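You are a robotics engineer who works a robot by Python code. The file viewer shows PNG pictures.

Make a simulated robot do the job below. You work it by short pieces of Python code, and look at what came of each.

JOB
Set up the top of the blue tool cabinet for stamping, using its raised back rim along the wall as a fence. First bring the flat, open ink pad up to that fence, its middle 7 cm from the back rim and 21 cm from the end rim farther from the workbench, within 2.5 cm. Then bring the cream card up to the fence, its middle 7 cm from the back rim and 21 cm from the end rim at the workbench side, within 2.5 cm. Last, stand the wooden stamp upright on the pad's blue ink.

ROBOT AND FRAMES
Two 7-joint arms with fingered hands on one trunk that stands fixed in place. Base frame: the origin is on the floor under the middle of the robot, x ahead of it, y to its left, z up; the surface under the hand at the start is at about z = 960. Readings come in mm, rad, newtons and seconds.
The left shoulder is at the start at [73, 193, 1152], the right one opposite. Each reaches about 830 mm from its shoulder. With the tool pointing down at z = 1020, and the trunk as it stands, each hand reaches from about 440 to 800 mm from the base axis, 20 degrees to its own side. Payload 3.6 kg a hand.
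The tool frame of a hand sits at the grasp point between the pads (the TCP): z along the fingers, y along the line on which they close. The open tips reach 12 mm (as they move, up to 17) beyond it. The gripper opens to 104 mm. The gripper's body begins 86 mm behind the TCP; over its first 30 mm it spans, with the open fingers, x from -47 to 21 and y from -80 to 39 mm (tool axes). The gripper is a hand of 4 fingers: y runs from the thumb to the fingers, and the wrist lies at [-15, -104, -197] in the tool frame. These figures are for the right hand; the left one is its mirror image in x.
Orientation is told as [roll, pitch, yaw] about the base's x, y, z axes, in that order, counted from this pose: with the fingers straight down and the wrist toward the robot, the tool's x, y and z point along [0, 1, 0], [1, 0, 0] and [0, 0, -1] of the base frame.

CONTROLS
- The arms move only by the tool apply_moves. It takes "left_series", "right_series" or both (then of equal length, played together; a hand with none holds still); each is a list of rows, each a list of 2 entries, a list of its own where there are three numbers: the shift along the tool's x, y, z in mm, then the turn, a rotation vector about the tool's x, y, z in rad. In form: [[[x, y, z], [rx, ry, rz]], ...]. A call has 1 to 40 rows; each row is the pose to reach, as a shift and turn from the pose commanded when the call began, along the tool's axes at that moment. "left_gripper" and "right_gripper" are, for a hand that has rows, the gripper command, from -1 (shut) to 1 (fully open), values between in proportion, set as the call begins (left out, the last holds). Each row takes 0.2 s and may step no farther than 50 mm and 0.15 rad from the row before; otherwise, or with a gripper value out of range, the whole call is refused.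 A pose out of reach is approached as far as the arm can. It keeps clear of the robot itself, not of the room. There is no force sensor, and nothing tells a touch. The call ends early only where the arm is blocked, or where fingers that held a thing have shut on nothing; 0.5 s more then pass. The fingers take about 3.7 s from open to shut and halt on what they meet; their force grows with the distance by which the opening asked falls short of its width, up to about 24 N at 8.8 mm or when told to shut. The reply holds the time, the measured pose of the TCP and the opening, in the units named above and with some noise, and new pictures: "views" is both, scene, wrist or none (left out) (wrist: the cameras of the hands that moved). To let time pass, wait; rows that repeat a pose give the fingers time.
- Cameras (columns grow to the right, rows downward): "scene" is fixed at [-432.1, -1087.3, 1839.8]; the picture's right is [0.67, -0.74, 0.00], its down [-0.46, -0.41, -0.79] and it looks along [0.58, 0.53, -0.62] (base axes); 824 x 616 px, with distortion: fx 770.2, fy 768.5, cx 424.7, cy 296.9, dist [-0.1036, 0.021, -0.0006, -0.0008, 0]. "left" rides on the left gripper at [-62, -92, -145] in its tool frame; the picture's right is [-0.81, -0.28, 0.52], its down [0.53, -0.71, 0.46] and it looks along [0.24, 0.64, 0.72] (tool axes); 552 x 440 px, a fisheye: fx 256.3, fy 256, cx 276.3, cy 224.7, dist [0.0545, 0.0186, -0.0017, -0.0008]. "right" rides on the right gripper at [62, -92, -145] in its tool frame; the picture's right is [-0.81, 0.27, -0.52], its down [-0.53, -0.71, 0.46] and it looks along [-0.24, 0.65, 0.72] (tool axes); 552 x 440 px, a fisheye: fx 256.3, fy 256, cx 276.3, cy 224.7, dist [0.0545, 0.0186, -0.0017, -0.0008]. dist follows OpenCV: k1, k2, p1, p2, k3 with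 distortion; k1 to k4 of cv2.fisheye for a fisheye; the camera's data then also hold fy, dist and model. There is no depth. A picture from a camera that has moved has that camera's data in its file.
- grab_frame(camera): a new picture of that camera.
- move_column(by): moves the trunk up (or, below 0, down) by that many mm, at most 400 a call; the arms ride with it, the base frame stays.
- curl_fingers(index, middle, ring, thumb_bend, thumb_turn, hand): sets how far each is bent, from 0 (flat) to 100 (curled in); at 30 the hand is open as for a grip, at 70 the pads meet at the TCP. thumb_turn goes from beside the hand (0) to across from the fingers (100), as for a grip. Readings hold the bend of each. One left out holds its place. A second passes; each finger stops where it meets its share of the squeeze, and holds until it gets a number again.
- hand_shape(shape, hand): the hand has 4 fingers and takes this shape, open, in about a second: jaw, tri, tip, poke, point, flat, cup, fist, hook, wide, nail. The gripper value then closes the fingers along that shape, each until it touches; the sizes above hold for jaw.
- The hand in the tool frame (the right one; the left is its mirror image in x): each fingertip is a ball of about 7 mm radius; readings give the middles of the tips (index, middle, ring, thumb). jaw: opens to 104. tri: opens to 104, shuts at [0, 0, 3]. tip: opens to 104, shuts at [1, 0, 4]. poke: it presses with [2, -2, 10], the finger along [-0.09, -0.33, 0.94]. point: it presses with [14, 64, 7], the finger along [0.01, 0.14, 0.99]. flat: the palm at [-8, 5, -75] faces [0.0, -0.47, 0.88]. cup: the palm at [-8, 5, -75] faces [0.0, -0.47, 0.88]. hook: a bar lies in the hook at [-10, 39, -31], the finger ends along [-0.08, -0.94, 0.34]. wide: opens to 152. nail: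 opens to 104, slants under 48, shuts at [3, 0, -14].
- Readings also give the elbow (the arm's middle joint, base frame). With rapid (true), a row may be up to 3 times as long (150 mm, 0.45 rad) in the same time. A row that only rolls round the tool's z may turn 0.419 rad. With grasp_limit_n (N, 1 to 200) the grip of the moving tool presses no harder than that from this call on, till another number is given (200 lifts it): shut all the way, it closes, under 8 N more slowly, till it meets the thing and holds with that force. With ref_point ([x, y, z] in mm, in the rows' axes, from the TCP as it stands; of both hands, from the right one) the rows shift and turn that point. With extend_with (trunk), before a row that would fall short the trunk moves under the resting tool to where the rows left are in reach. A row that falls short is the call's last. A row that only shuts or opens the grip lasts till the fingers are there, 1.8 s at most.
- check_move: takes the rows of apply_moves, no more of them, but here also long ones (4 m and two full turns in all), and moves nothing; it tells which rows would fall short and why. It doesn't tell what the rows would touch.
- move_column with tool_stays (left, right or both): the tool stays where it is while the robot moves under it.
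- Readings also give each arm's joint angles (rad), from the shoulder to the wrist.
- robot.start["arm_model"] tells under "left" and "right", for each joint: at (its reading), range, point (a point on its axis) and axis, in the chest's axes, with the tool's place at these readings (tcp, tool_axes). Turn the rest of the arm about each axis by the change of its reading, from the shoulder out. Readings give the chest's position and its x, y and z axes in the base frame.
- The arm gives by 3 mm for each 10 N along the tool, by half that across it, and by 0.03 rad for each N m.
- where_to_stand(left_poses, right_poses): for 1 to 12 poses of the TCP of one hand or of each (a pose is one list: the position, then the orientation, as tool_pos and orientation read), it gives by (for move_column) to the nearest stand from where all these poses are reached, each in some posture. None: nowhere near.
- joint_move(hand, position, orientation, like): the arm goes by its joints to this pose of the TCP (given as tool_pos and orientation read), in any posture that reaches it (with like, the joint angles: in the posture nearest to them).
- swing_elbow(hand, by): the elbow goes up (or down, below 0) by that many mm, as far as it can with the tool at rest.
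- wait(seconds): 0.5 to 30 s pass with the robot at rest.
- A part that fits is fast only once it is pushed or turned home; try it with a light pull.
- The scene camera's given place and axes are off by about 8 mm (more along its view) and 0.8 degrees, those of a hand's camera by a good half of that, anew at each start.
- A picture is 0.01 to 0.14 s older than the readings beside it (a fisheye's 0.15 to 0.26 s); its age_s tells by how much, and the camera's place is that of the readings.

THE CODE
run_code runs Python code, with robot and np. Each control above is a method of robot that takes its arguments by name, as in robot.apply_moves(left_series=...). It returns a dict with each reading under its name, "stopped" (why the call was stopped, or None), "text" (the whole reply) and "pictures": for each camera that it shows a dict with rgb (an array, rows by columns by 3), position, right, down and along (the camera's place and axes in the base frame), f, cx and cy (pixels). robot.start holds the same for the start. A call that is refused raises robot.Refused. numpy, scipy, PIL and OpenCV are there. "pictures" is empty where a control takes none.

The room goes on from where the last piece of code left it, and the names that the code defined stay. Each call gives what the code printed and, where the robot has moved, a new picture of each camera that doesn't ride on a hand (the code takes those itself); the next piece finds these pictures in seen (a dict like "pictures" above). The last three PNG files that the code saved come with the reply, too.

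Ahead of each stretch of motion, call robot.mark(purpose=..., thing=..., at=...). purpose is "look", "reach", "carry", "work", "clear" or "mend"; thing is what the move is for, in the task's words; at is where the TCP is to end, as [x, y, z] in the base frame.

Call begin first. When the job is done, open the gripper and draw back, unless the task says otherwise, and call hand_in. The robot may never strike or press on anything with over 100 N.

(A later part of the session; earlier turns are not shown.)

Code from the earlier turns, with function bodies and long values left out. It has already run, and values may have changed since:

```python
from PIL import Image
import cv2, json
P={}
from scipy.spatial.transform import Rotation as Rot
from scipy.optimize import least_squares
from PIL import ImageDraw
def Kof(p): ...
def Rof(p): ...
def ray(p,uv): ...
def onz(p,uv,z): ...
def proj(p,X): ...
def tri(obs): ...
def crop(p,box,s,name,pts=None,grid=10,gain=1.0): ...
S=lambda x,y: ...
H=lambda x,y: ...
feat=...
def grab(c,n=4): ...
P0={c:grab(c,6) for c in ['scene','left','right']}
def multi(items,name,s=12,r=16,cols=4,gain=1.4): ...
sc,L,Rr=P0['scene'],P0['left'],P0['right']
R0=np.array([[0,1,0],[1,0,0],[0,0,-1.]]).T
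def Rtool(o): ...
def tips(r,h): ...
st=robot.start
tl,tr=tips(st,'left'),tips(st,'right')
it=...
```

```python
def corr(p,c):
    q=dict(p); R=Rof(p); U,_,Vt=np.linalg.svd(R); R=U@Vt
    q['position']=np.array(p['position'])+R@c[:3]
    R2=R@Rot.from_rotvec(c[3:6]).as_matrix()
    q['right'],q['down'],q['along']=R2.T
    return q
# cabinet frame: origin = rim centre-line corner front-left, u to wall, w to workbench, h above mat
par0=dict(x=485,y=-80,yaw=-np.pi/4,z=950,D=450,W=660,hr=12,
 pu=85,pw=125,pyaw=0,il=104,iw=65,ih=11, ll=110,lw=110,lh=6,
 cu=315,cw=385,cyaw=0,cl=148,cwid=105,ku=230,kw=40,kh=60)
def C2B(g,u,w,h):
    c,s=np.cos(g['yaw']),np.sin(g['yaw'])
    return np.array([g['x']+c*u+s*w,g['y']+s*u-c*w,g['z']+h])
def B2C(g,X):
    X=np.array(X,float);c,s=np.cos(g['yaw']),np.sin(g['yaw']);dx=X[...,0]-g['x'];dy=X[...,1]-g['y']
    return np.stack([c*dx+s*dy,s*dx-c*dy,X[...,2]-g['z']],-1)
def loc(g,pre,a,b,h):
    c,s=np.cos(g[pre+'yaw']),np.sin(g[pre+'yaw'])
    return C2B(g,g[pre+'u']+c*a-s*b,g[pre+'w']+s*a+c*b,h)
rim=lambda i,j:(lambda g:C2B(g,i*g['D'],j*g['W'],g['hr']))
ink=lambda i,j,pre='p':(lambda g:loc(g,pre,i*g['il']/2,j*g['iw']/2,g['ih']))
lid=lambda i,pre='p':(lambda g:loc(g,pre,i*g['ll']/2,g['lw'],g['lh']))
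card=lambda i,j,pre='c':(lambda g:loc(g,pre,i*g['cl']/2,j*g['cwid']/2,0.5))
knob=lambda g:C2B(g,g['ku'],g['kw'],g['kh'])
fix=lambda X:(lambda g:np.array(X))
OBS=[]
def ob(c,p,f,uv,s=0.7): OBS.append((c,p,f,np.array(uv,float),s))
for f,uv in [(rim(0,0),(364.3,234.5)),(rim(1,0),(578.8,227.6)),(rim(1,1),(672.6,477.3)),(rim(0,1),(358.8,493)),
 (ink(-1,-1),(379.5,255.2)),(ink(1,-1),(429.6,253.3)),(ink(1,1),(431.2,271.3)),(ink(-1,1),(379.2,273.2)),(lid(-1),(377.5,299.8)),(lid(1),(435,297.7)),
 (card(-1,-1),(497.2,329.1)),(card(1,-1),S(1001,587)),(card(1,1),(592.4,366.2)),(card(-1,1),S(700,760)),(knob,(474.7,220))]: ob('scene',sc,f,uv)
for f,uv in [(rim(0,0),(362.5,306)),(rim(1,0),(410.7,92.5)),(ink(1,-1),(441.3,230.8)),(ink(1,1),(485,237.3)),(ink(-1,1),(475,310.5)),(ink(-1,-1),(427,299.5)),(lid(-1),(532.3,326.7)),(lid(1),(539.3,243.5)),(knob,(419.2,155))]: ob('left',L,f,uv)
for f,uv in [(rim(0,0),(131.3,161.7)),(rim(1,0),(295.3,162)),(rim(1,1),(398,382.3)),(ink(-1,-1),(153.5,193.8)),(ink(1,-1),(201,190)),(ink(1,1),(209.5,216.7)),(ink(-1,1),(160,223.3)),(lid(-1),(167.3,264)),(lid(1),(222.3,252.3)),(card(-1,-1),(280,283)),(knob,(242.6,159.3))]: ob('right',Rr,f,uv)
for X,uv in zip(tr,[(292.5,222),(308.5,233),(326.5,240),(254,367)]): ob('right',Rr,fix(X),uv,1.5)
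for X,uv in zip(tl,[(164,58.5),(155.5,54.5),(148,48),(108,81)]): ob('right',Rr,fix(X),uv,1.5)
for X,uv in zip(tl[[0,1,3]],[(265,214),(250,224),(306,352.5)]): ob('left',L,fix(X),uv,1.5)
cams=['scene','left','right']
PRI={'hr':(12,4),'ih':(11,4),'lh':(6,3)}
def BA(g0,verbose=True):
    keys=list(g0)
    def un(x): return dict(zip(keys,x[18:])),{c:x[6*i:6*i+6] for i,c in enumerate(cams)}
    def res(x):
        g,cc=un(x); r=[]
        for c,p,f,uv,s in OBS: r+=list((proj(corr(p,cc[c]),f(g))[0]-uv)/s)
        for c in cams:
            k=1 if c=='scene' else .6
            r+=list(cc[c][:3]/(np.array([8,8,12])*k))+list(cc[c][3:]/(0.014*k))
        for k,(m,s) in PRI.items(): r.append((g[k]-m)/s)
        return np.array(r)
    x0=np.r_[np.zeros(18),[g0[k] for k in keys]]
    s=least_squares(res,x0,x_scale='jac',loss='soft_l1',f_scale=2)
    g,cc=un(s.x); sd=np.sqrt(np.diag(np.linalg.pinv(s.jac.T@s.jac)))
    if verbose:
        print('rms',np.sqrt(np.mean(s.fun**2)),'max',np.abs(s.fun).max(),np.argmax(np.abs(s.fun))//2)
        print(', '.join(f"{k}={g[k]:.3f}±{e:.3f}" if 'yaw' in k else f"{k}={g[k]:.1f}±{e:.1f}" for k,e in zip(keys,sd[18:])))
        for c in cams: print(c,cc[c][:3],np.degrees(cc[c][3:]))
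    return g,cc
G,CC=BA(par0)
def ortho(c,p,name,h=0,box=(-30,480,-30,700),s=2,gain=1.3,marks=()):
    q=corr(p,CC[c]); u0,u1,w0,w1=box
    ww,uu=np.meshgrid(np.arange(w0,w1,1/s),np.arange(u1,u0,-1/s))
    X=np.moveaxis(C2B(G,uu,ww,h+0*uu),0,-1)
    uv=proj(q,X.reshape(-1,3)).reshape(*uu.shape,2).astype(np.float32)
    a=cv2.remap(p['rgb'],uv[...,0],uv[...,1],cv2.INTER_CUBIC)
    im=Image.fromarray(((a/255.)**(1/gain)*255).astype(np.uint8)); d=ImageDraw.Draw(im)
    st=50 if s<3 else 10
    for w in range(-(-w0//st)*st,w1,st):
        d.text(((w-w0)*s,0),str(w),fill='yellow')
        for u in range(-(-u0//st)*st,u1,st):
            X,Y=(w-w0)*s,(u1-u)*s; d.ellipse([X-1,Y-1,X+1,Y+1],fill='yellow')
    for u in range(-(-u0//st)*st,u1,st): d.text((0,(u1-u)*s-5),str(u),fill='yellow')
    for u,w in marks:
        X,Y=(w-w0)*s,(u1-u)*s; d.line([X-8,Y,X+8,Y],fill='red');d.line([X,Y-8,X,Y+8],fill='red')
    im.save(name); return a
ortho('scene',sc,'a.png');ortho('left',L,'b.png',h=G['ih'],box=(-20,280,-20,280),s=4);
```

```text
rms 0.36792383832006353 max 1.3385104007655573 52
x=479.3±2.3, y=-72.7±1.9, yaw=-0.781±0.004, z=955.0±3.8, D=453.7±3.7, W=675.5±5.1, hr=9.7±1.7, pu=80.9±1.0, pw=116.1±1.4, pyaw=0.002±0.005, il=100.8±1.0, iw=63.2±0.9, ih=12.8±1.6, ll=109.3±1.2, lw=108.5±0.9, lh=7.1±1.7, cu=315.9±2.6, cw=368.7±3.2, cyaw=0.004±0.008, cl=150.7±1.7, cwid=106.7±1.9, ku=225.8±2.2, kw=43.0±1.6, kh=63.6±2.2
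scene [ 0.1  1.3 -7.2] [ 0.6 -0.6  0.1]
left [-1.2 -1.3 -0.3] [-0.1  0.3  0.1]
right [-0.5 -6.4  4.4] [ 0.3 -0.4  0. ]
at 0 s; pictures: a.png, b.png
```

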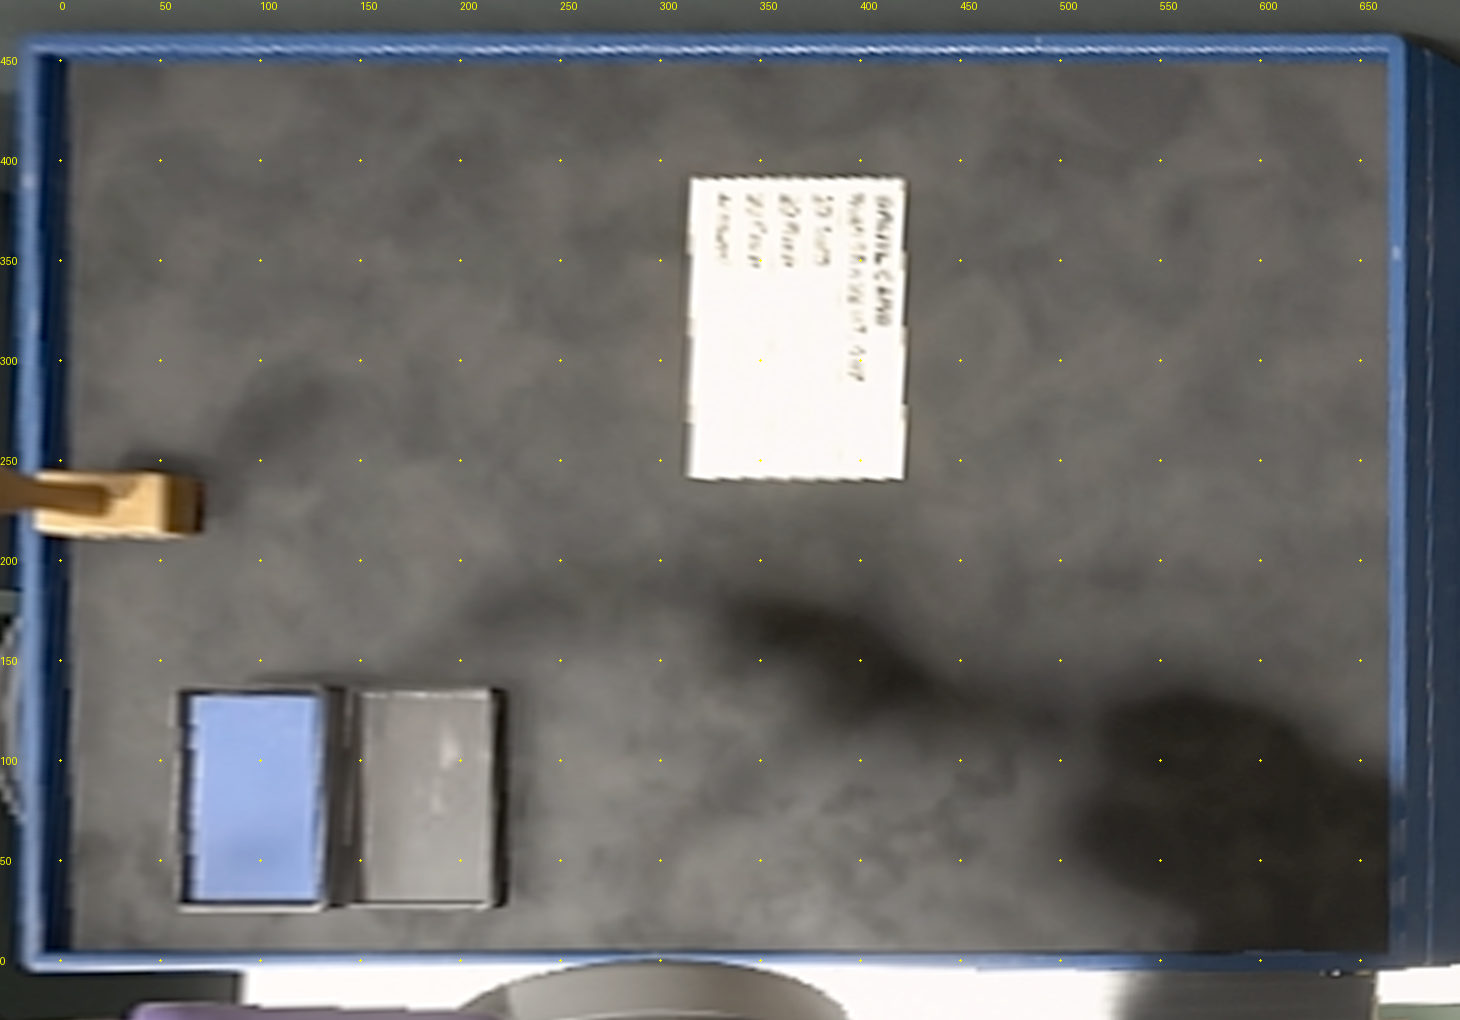

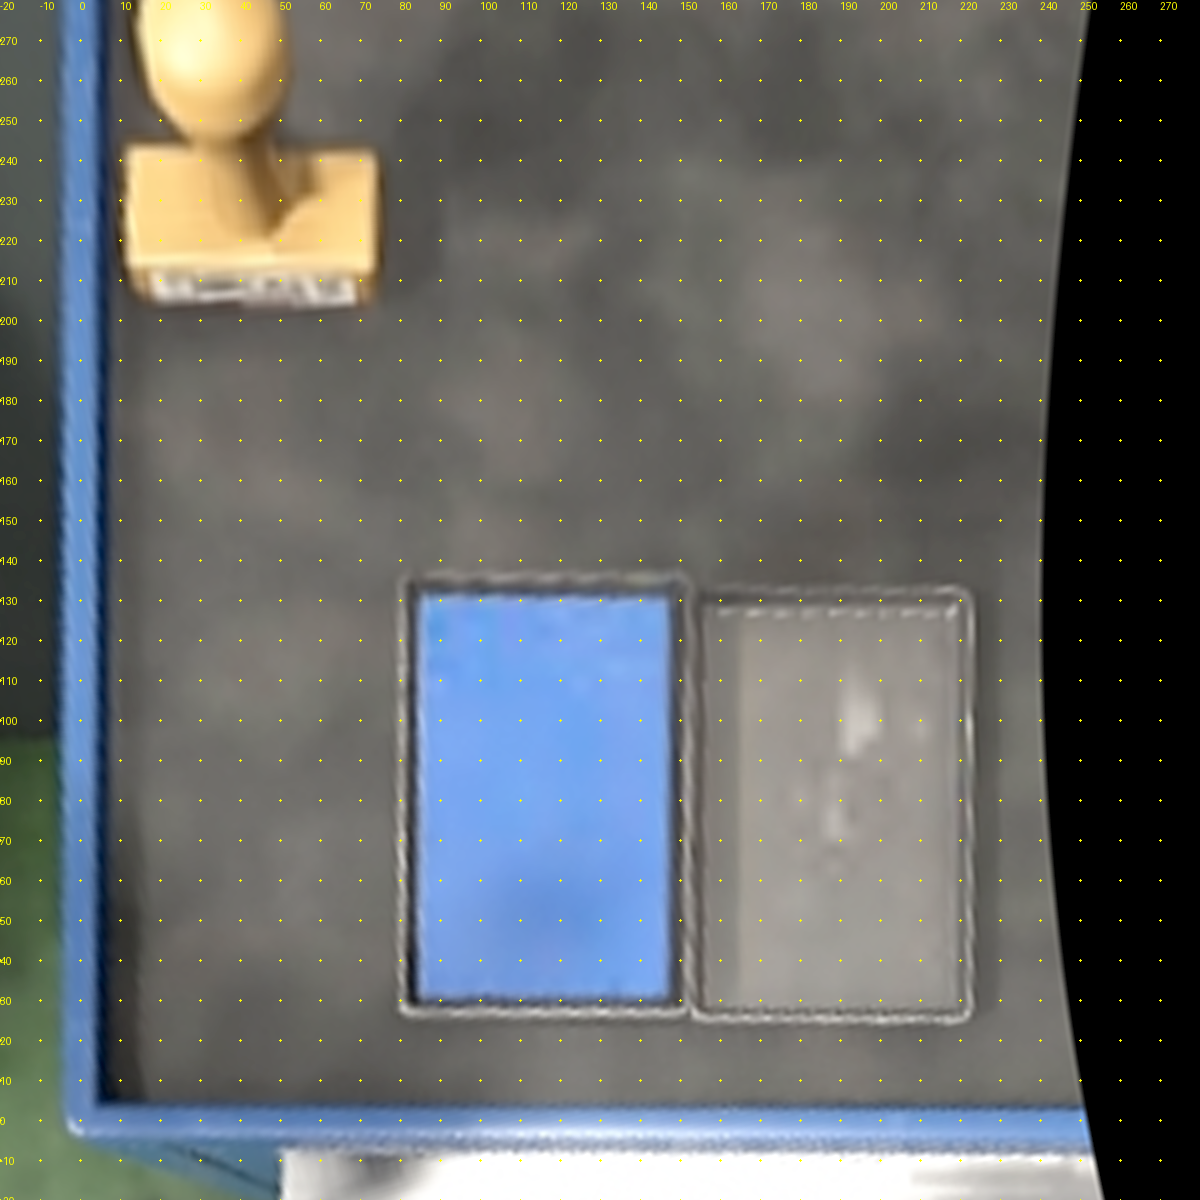

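```python
from scipy.spatial.transform import Slerp
from scipy.interpolate import CubicSpline
CMD={'p':np.array(st['right_tool_pos']),'R':Rtool(st['right_orientation'])}
def orient(R): return Rot.from_matrix(R@R0.T).as_euler('xyz')
def RT(yaw,ry=0,rx=0): return Rtool([0,0,yaw])@Rot.from_rotvec([rx,0,0]).as_matrix()@Rot.from_rotvec([0,ry,0]).as_matrix()
def rows_of(poses,base=None):
    b=base or CMD
    return [[list(map(float,b['R'].T@(np.array(p)-b['p']))),list(map(float,Rot.from_matrix(b['R'].T@R).as_rotvec()))] for p,R in poses]
Y=G['yaw']
plan=[(C2B(G,81,122,50),RT(Y)),(C2B(G,81,122,10),RT(Y)),(C2B(G,380,198,10),RT(Y)),(C2B(G,380,198,50),RT(Y)),(C2B(G,316,369,10),RT(Y)),(C2B(G,376,461,10),RT(Y)),(C2B(G,376,461,60),RT(Y)),(C2B(G,226,43,120),RT(Y)),(C2B(G,226,43,60),RT(Y)),(C2B(G,380,192,100),RT(Y))]
for p,R in plan: print(p)
print(robot.where_to_stand(right_poses=[list(map(float,np.r_[p,orient(R)])) for p,R in plan]))
print(robot.check_move(right_series=rows_of(plan)))
```

```text
[ 451.  -216.4 1005. ]
[ 451.  -216.4  965. ]
[ 609.9 -480.8  965. ]
[ 609.9 -480.8 1005. ]
[ 444.  -557.2  965. ]
[ 421.9 -664.8  965. ]
[ 421.9 -664.8 1015. ]
[ 609.6 -262.3 1075. ]
[ 609.6 -262.3 1015. ]
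[ 614.1 -476.6 1055. ]
{'stopped': None, 'text': 'by: 0.0', 'by': 0.0, 'pictures': {}}
{'stopped': None, 'text': 'every row is in reach\nright fingertips at the last pose, as now bent (base frame): [[660.0, -512.0, 1052.0], [648.0, -525.0, 1051.0], [636.0, -537.0, 1055.0], [572.0, -434.0, 1053.0]]', 'every row is in reach': '', 'right fingertips at the last pose, as now bent (base frame)': [[660.0, -512.0, 1052.0], [648.0, -525.0, 1051.0], [636.0, -537.0, 1055.0], [572.0, -434.0, 1053.0]], 'pictures': {}}
at 0 s; pictures: scene
```

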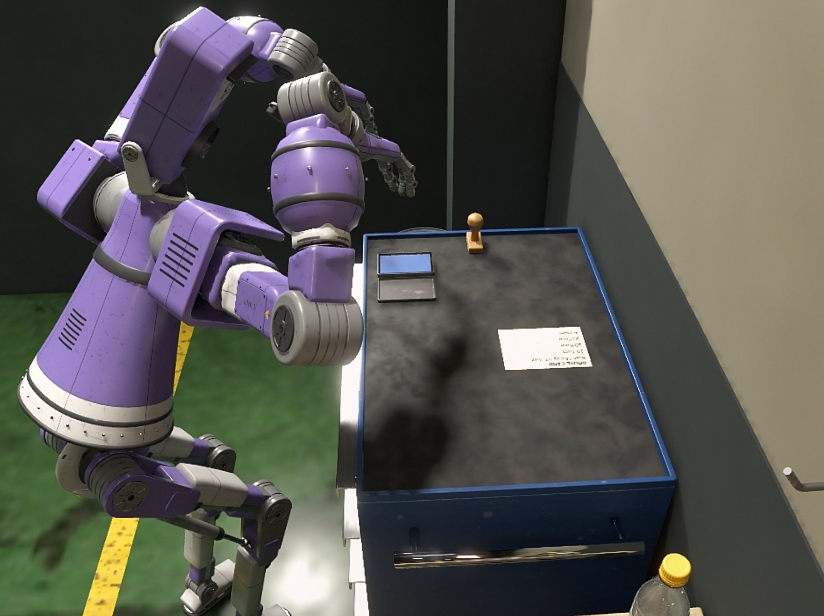

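```python
def path(way,R1=None,step=35,rstep=0.1,nmin=1,ease=True):
    pts=np.array([CMD['p']]+[np.array(w,float) for w in way]); R1=CMD['R'] if R1 is None else R1
    # Bezier curve over the way points
    from math import comb
    n=len(pts)-1; t=np.linspace(0,1,400)[:,None]
    B=sum(comb(n,i)*t**i*(1-t)**(n-i)*pts[i] for i in range(n+1))
    s=np.r_[0,np.cumsum(np.linalg.norm(np.diff(B,axis=0),axis=1))]+np.arange(400)*1e-9
    ang=Rot.from_matrix(CMD['R'].T@R1).magnitude(); k=1.35 if ease else 1
    N=max(nmin,int(np.ceil(k*s[-1]/step)),int(np.ceil(k*ang/rstep)))
    f=np.arange(1,N+1)/N
    if ease: f=0.3*f+0.7*(3*f**2-2*f**3)
    sl=Slerp([0,1],Rot.from_matrix([CMD['R'],R1]))
    return [(np.array([np.interp(a*s[-1],s,B[:,i]) for i in range(3)]),sl(min(a,1)).as_matrix()) for a in f]
def show(r):
    T=tips(r,'right')
    print('t',r['time_s'],'stopped',r['stopped'],'| tcp',r['right_tool_pos'],'err',np.array(r['right_tool_pos'])-CMD['p'],'ori',r['right_orientation'],'cmd',[round(float(a),3) for a in orient(CMD['R'])],'w',r['right_gripper_width'])
    print(' bend',r['right_bend'],'tips',r['right_fingertips']); print(' tcpC',B2C(G,r['right_tool_pos']),'tipsC',B2C(G,T).round(1).tolist(),'elbow',r['right_elbow'],'q',r['right_joint angles'],'chest',r['chest position'],'left',r['left_tool_pos'])
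def run(poses,**kw):
    global last
    r=robot.apply_moves(right_series=rows_of(poses),**kw); last=r
    if r['stopped']: print('STOPPED',r['text'])
    CMD['p'],CMD['R']=np.array(poses[-1][0]),poses[-1][1]
    show(r); return r
Rg=RT(Y,ry=0.06)
print('tips world z offs',(np.array([[6,59,3],[-11,59,4],[-28,60,0],[0,-60,2]])@Rg.T)[:,2])
hov=C2B(G,83,122,42)
ps=path([C2B(G,60,250,150),C2B(G,83,140,75),hov],Rg,step=40)
print(len(ps),robot.check_move(right_series=rows_of(ps))['text'])
robot.mark(purpose='reach',thing='ink pad',at=list(map(float,C2B(G,83,122,10))))
r=robot.hand_shape(shape='wide',hand='right'); show(r)
r=run(ps,right_gripper=0.6)
r1=r; P1={c:grab(c,3) for c in cams}
for c,n in [('right','a.png'),('left','b.png')]:
    crop(P1[c],(0,0,552,440),2,n,pts=proj(corr(P1[c],CC[c]),tips(r,'right')),grid=0,gain=1.3)
```

```text
tips world z offs [-2.6 -4.7 -1.7 -2. ]
12 every row is in reach
right fingertips at the last pose, as now bent (base frame): [[498.0, -254.0, 994.0], [487.0, -266.0, 992.0], [475.0, -278.0, 995.0], [411.0, -176.0, 995.0]]
t 0.9 stopped None | tcp [254.6, -335.0, 1249.6] err [0.  0.  0.1] ori [0.0, 0.0, -0.001] cmd [0.0, 0.0, -0.001] w 147.0
 bend [14.0, 18.0, 16.0, 0.0, 100.0] tips [[5.6, 82.1, -12.9], [-11.3, 79.3, -10.3], [-28.4, 79.4, -12.4], [-1.3, -82.8, -12.5]]
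 tcpC [ 25.  344.5 294.6] tipsC [[79.4, 282.8, 307.5], [89.3, 296.8, 304.9], [101.4, 308.9, 307.0], [-33.0, 403.6, 307.1]] elbow [5.7, -487.0, 1232.6] q [1.449, 1.881, 0.208, 2.131, 2.107, -1.815, 0.614] chest [56.1, 0.1, 1161.4] left [469.3, -55.5, 1178.8]
t 3.8 stopped None | tcp [450.9, -217.2, 996.7] err [-1.5  0.6 -0.3] ori [0.062, 0.0, -0.781] cmd [0.06, 0.0, -0.781] w 120.7
 bend [26.0, 25.0, 24.0, 2.0, 98.0] tips [[6.7, 66.0, -1.5], [-10.8, 67.7, -1.2], [-27.6, 69.0, -4.7], [0.2, -68.1, -3.0]]
 tcpC [ 81.5 122.6  41.7] tipsC [[147.5, 116.1, 43.6], [149.2, 133.5, 42.2], [150.5, 150.5, 44.7], [13.4, 122.6, 44.7]] elbow [243.1, -389.2, 1329.3] q [-0.155, 2.398, 0.688, 2.337, 1.319, -1.337, 2.243] chest [56.1, -0.0, 1161.6] left [469.3, -55.6, 1178.9]
at 4 s; pictures: scene, a.png, b.png
```

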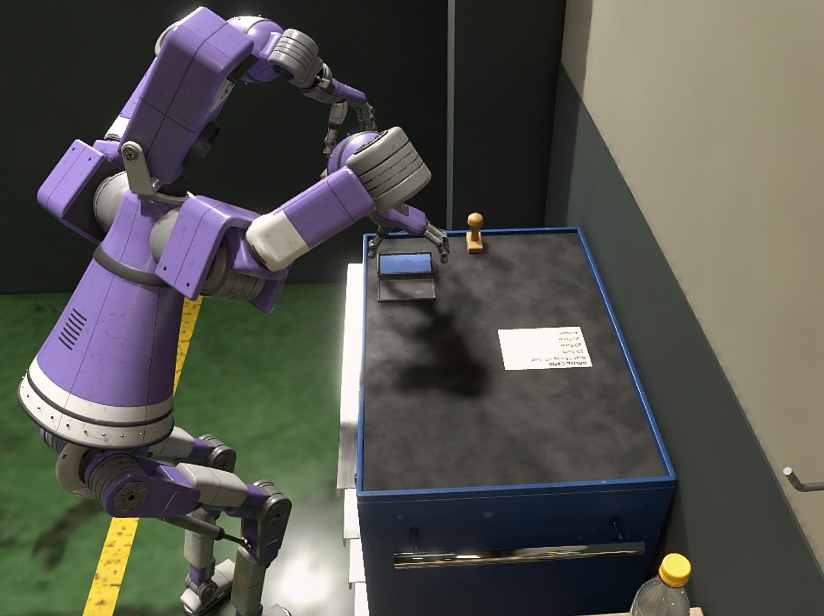

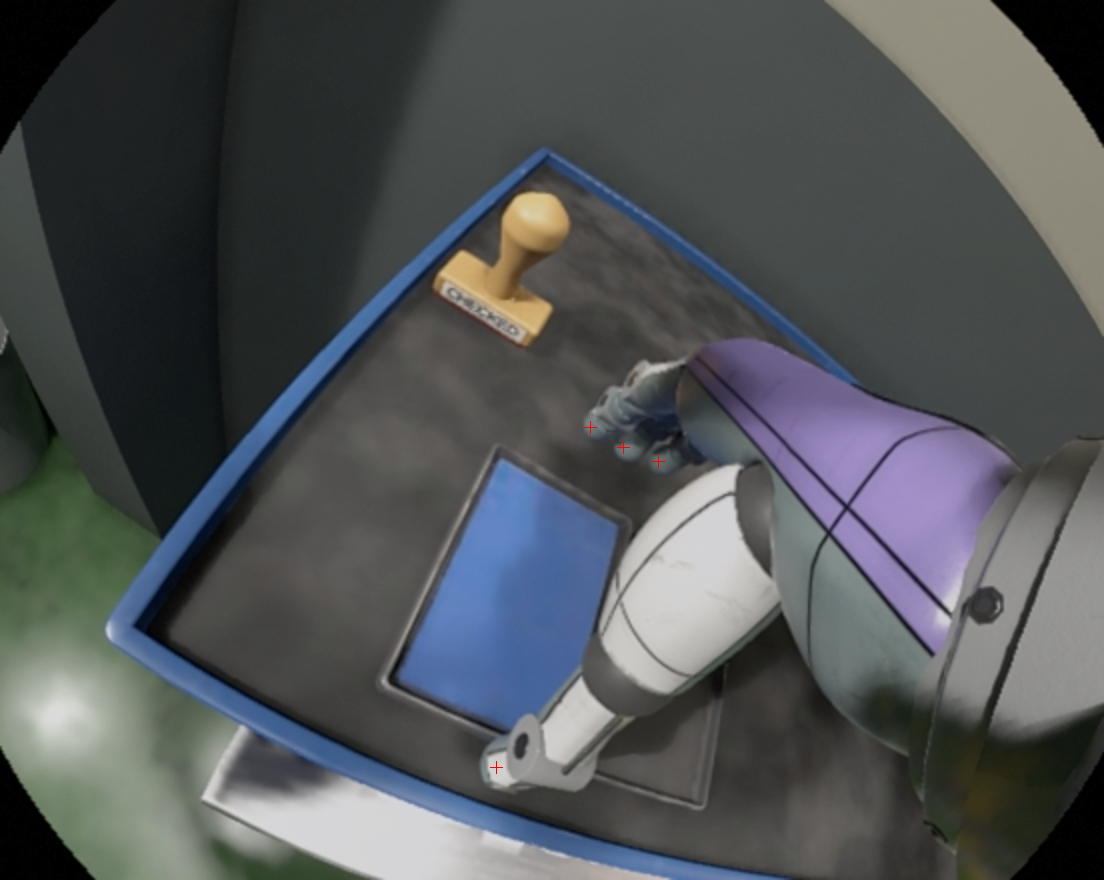

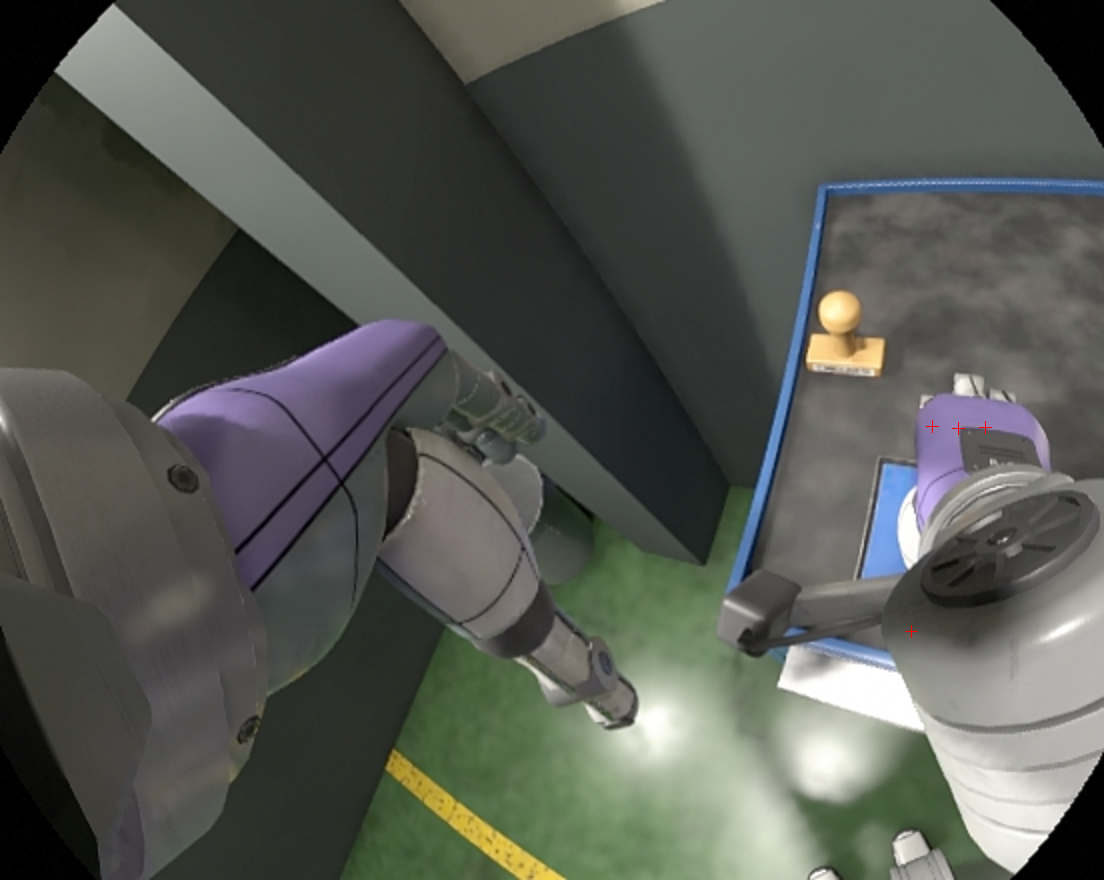

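```python
R1=P1['right']; q=corr(R1,CC['right'])
fs=[rim(0,0),rim(1,0),ink(-1,-1),ink(1,-1),ink(1,1),lid(-1),knob]
U=proj(q,[f(G) for f in fs]); print(U)
T=tips(r1,'right'); ut=proj(q,T); us=proj(corr(P1['scene'],CC['scene']),T); print(ut,us)
multi([(R1,u,[u]) for u in U]+[(R1,ut[0],ut),(R1,ut[2],ut),(R1,ut[3],ut),(P1['scene'],us[1],us),(P1['scene'],us[3],us)],'a.png',s=10,r=19,gain=1.6)
```

```text
[[ 52.2 310.2]
 [269.3  74.4]
 [187.9 334.7]
 [241.7 225.9]
 [301.9 260.9]
 [343.  402.4]
 [260.8 109.9]]
[[294.7 213.1]
 [311.2 223.1]
 [328.7 230.5]
 [247.6 383.1]] [[438.4 249.2]
 [439.8 254.8]
 [441.1 258.7]
 [369.9 252.9]]
at 4 s; pictures: a.png
```

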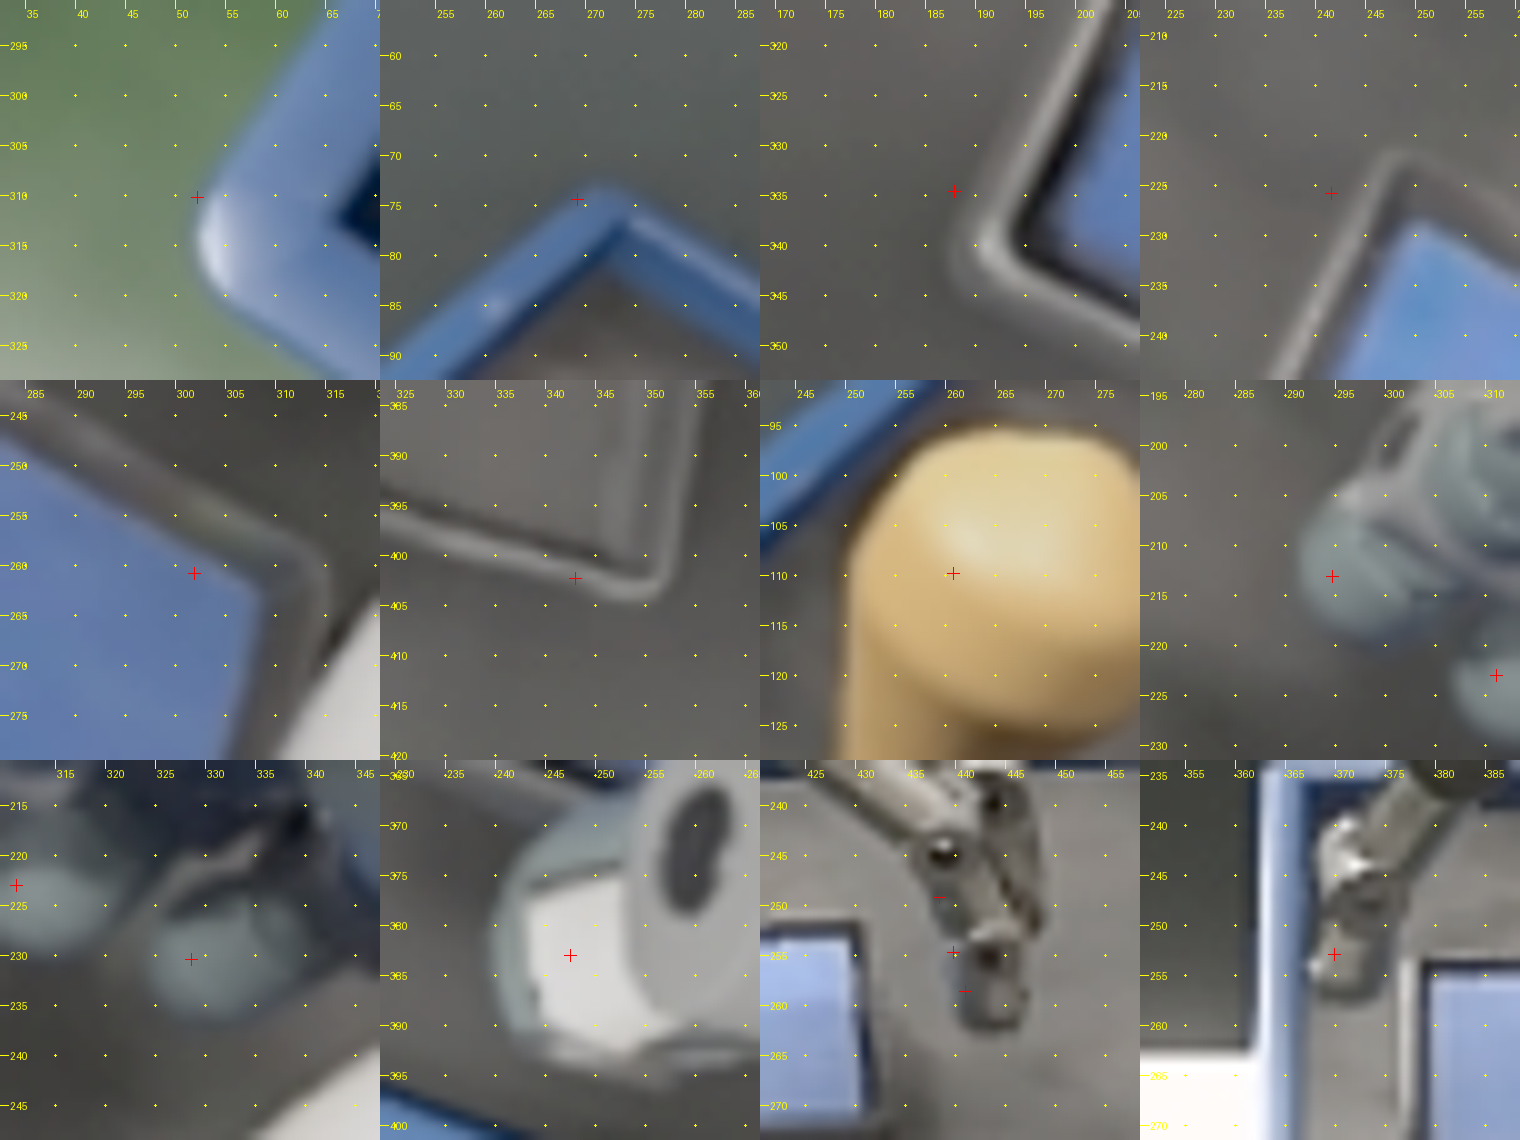

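```python
for f,uv in zip(fs,[(59,314),(272.3,74.7),(197.3,339.3),(249.8,228.2),(309,262.3),(352.3,404.8),(267.3,111.5)]): ob('right',R1,f,uv,0.9)
for X,uv in zip(T,[(298,212.7),(313.7,223.3),(331.3,230.2),(250,382.5)]): ob('right',R1,fix(X),uv,1.5)
for X,uv in zip(T[2:],[(443,259.2),(371,254.3)]): ob('scene',P1['scene'],fix(X),uv,0.8)
G,CC=BA(G)
show(r1)
ortho('right',R1,'a.png',h=G['ih'],box=(-20,280,-20,280),s=4);
ortho('right',R1,'b.png',h=0,box=(-20,280,-20,280),s=4);
```

```text
rms 0.517181200834857 max 2.164262864031419 38
x=475.3±0.9, y=-76.1±0.8, yaw=-0.784±0.003, z=960.8±1.7, D=447.6±2.2, W=667.7±2.6, hr=9.6±1.6, pu=79.2±0.6, pw=114.8±0.8, pyaw=0.002±0.004, il=99.7±0.7, iw=62.1±0.6, ih=13.2±1.6, ll=108.1±0.9, lw=107.6±0.6, lh=8.3±1.6, cu=311.5±1.6, cw=364.3±1.9, cyaw=0.005±0.008, cl=148.7±1.4, cwid=105.8±1.7, ku=222.4±1.4, kw=42.4±1.0, kh=62.6±1.8
scene [-3.3 -0.2  4. ] [ 0.6 -0.6  0.2]
left [-3.  -2.1 -2.4] [-0.3  0.9  0.1]
right [-2.3 -7.2  3.2] [ 0.1 -0.2  0.1]
t 3.8 stopped None | tcp [450.9, -217.2, 996.7] err [-1.5  0.6 -0.3] ori [0.062, 0.0, -0.781] cmd [0.06, 0.0, -0.781] w 120.7
 bend [26.0, 25.0, 24.0, 2.0, 98.0] tips [[6.7, 66.0, -1.5], [-10.8, 67.7, -1.2], [-27.6, 69.0, -4.7], [0.2, -68.1, -3.0]]
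 tcpC [ 82.4 117.2  35.9] tipsC [[148.4, 110.4, 37.8], [150.1, 127.8, 36.4], [151.5, 144.8, 38.9], [14.3, 117.4, 38.9]] elbow [243.1, -389.2, 1329.3] q [-0.155, 2.398, 0.688, 2.337, 1.319, -1.337, 2.243] chest [56.1, -0.0, 1161.6] left [469.3, -55.6, 1178.9]
at 4 s; pictures: a.png, b.png
```

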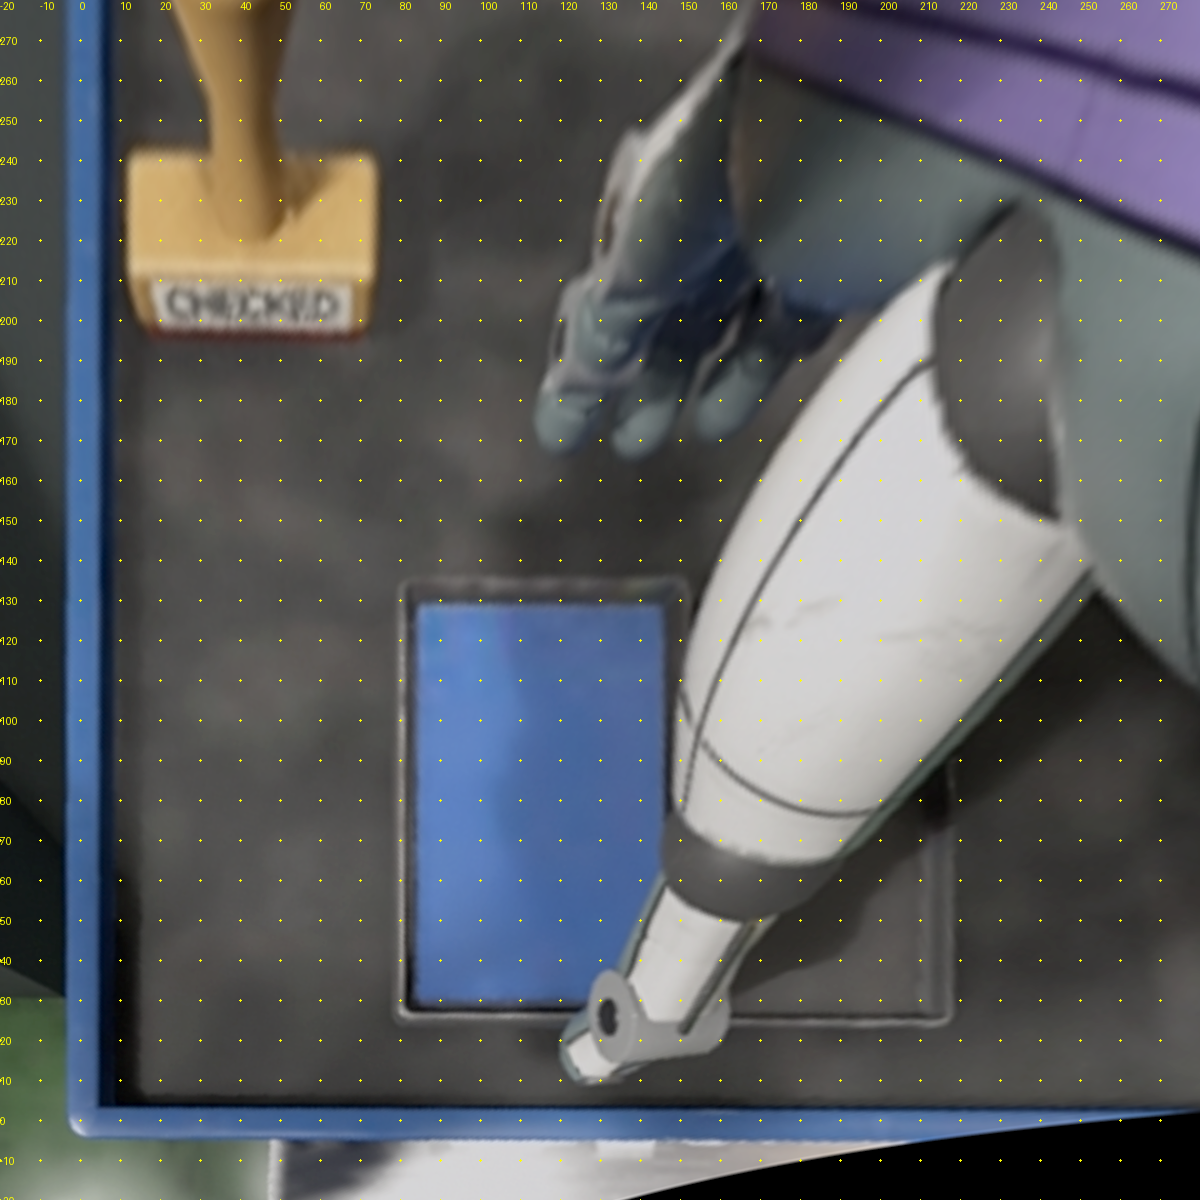

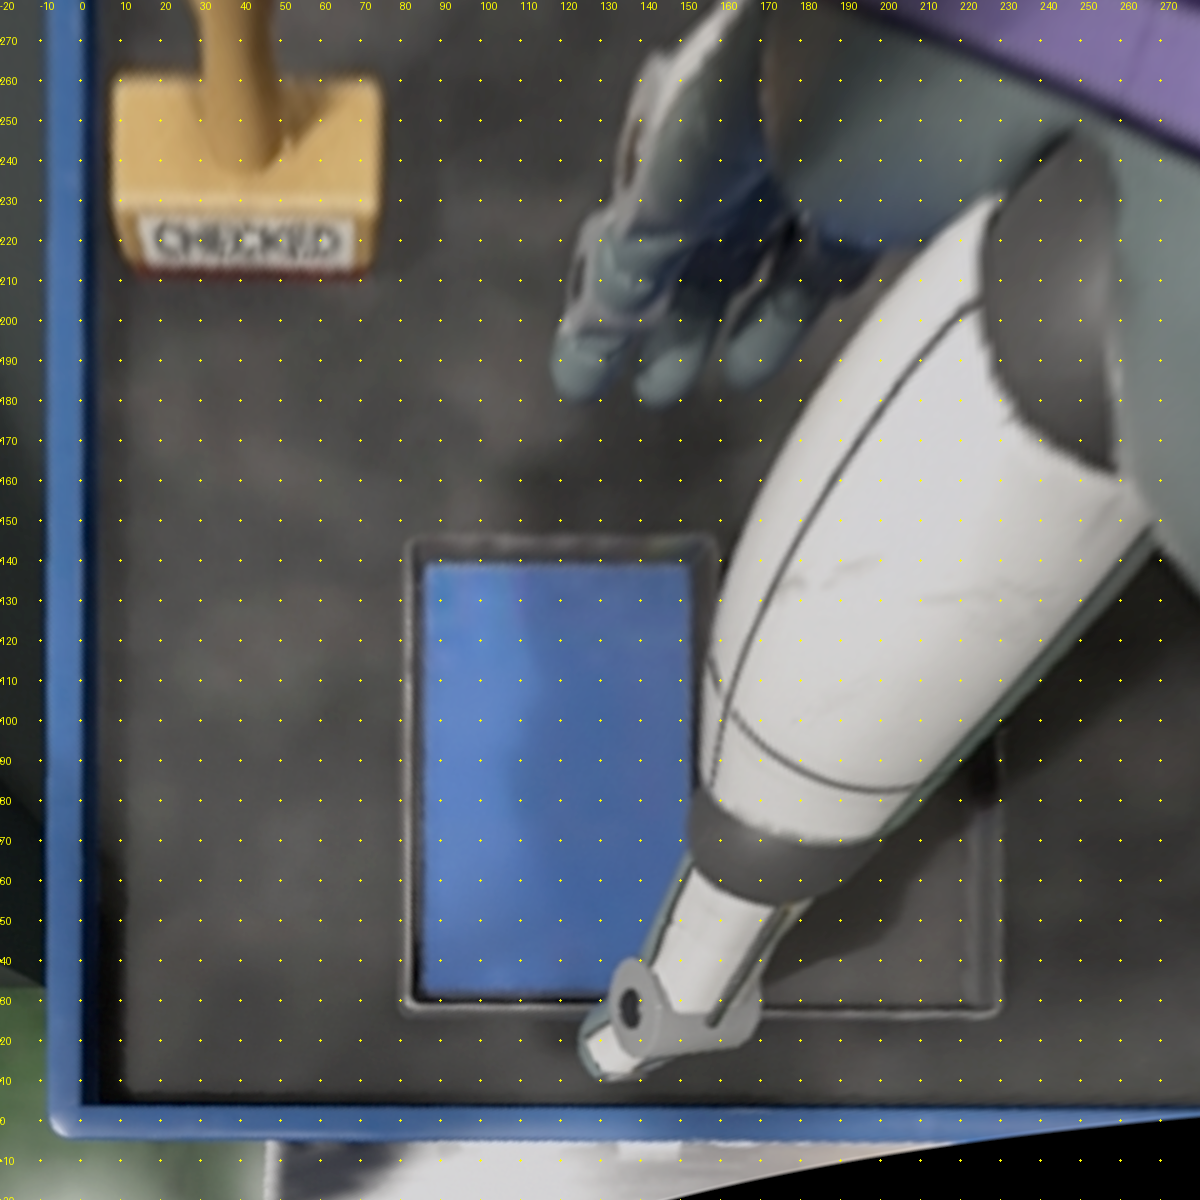

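```python
Y=G['yaw']
tgt=CMD['p']+np.array([0,0,-26.8])+(C2B(G,0,2,0)-C2B(G,0,0,0))
robot.mark(purpose='reach',thing='ink pad',at=list(map(float,tgt)))
r=run(path([tgt],nmin=4))
def look(r,box=None,sbox=(340,200,520,330)):
    global PP
    PP={c:grab(c,2) for c in cams}
    T=tips(r,'right')
    crop(PP['right'],box or (0,0,552,440),2 if box is None else 4,'a.png',pts=proj(corr(PP['right'],CC['right']),T),grid=0,gain=1.4)
    crop(PP['scene'],sbox,6,'b.png',pts=proj(corr(PP['scene'],CC['scene']),T),grid=0,gain=1.3)
look(r,(150,190,430,440))
```

```text
t 4.9 stopped None | tcp [451.3, -219.4, 970.1] err [ 0.3 -0.2 -0.1] ori [0.059, 0.0, -0.777] cmd [0.06, 0.0, -0.781] w 120.7
 bend [26.0, 25.0, 24.0, 2.0, 98.0] tips [[6.7, 66.0, -1.5], [-10.8, 67.7, -1.2], [-27.6, 69.0, -4.7], [0.2, -68.1, -3.0]]
 tcpC [ 84.2 118.4   9.3] tipsC [[150.2, 111.4, 11.2], [152.0, 128.8, 9.9], [153.4, 145.8, 12.4], [16.1, 118.9, 12.3]] elbow [254.2, -395.9, 1304.1] q [-0.262, 2.368, 0.712, 2.351, 1.222, -1.367, 2.29] chest [56.3, 0.1, 1160.9] left [469.4, -55.5, 1178.9]
at 5 s; pictures: scene, a.png, b.png
```

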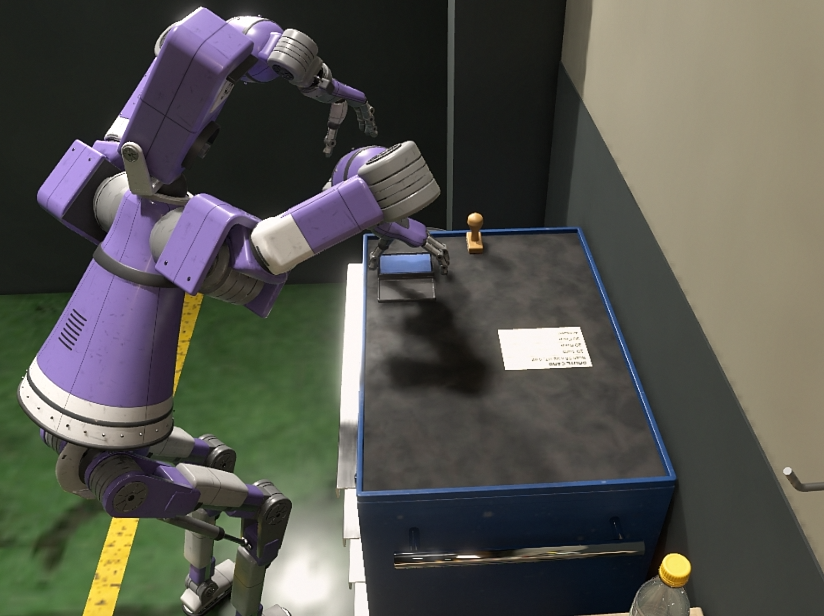

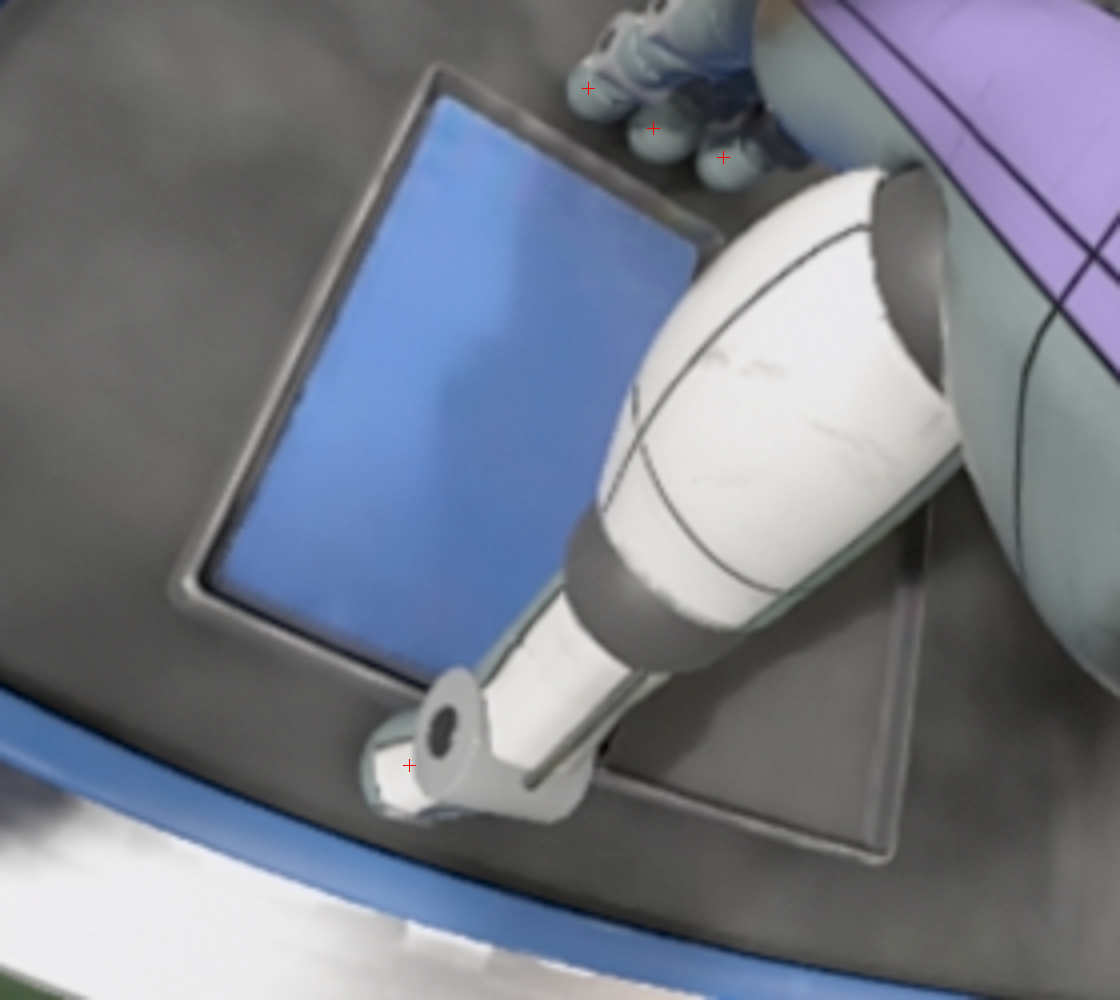

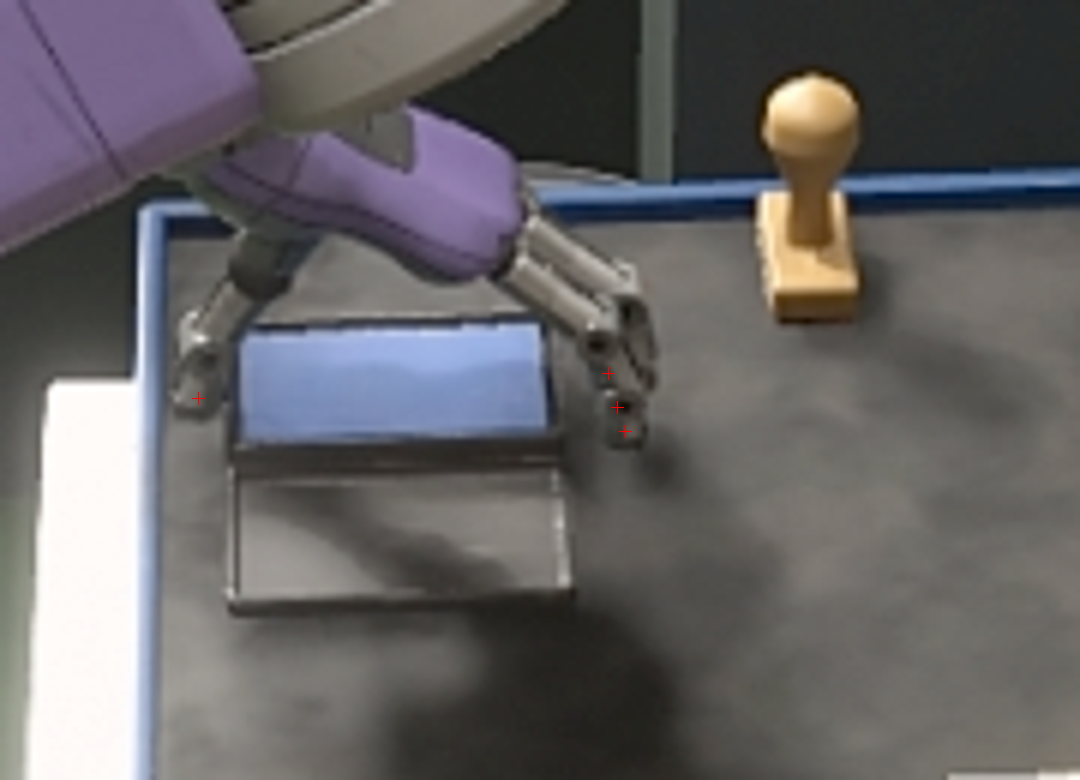

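```python
P2=PP; r2=r
r=run([(CMD['p'],CMD['R'])],right_gripper=0.27,grasp_limit_n=8)
look(r,(150,190,430,440))
def inkfit(c,p,guess=None,verbose=True):
    # ink rectangle in the cabinet frame, from the blue pixels
    a=ortho(c,p,'/tmp/o.bmp',h=G['ih'],box=(10,440,10,660),s=2).astype(int)
    m=((a[...,2]-a[...,0])>35).astype(np.uint8)
    n,lab,stt,cen=cv2.connectedComponentsWithStats(m); i=1+np.argmax(stt[1:,4])
    pts=np.argwhere(lab==i)[:,::-1].astype(np.float32)
    (x,y),(w,h),an=cv2.minAreaRect(pts)
    if verbose: print(c,'ink centre u,w',round(440-y/2,1),round(10+x/2,1),'size',round(w/2,1),round(h/2,1),'ang',round(an,1),'centroid',round(440-cen[i][1]/2,1),round(10+cen[i][0]/2,1))
    return 440-y/2,10+x/2
for c in ['scene','right']: inkfit(c,P2[c]); inkfit(c,PP[c])
```

```text
t 6.0 stopped None | tcp [451.5, -218.6, 972.9] err [0.5 0.6 2.7] ori [0.064, -0.007, -0.778] cmd [0.06, 0.0, -0.781] w 107.6
 bend [27.0, 29.0, 30.0, 37.0, 97.0] tips [[6.3, 61.3, 0.9], [-10.9, 60.3, 3.0], [-28.1, 58.6, -0.6], [-0.1, -63.1, 0.2]]
 tcpC [ 83.8 117.7  12.1] tipsC [[145.1, 111.0, 12.0], [144.2, 128.1, 8.8], [142.6, 145.5, 11.3], [20.7, 118.2, 11.4]] elbow [253.0, -397.4, 1305.4] q [-0.258, 2.37, 0.712, 2.353, 1.22, -1.37, 2.295] chest [56.2, 0.1, 1160.9] left [469.2, -55.6, 1178.8]
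scene ink centre u,w 79.5 114.2 size 98.0 61.5 ang 90.0 centroid 79.8 114.2
scene ink centre u,w 83.2 113.9 size 61.8 97.5 ang 0.7 centroid 83.9 113.5
right ink centre u,w 314.9 427.9 size 185.0 503.3 ang 62.5 centroid 317.8 401.4
right ink centre u,w 334.4 463.3 size 118.3 405.2 ang 43.7 centroid 327.1 457.4
at 6 s; pictures: scene, a.png, b.png
```

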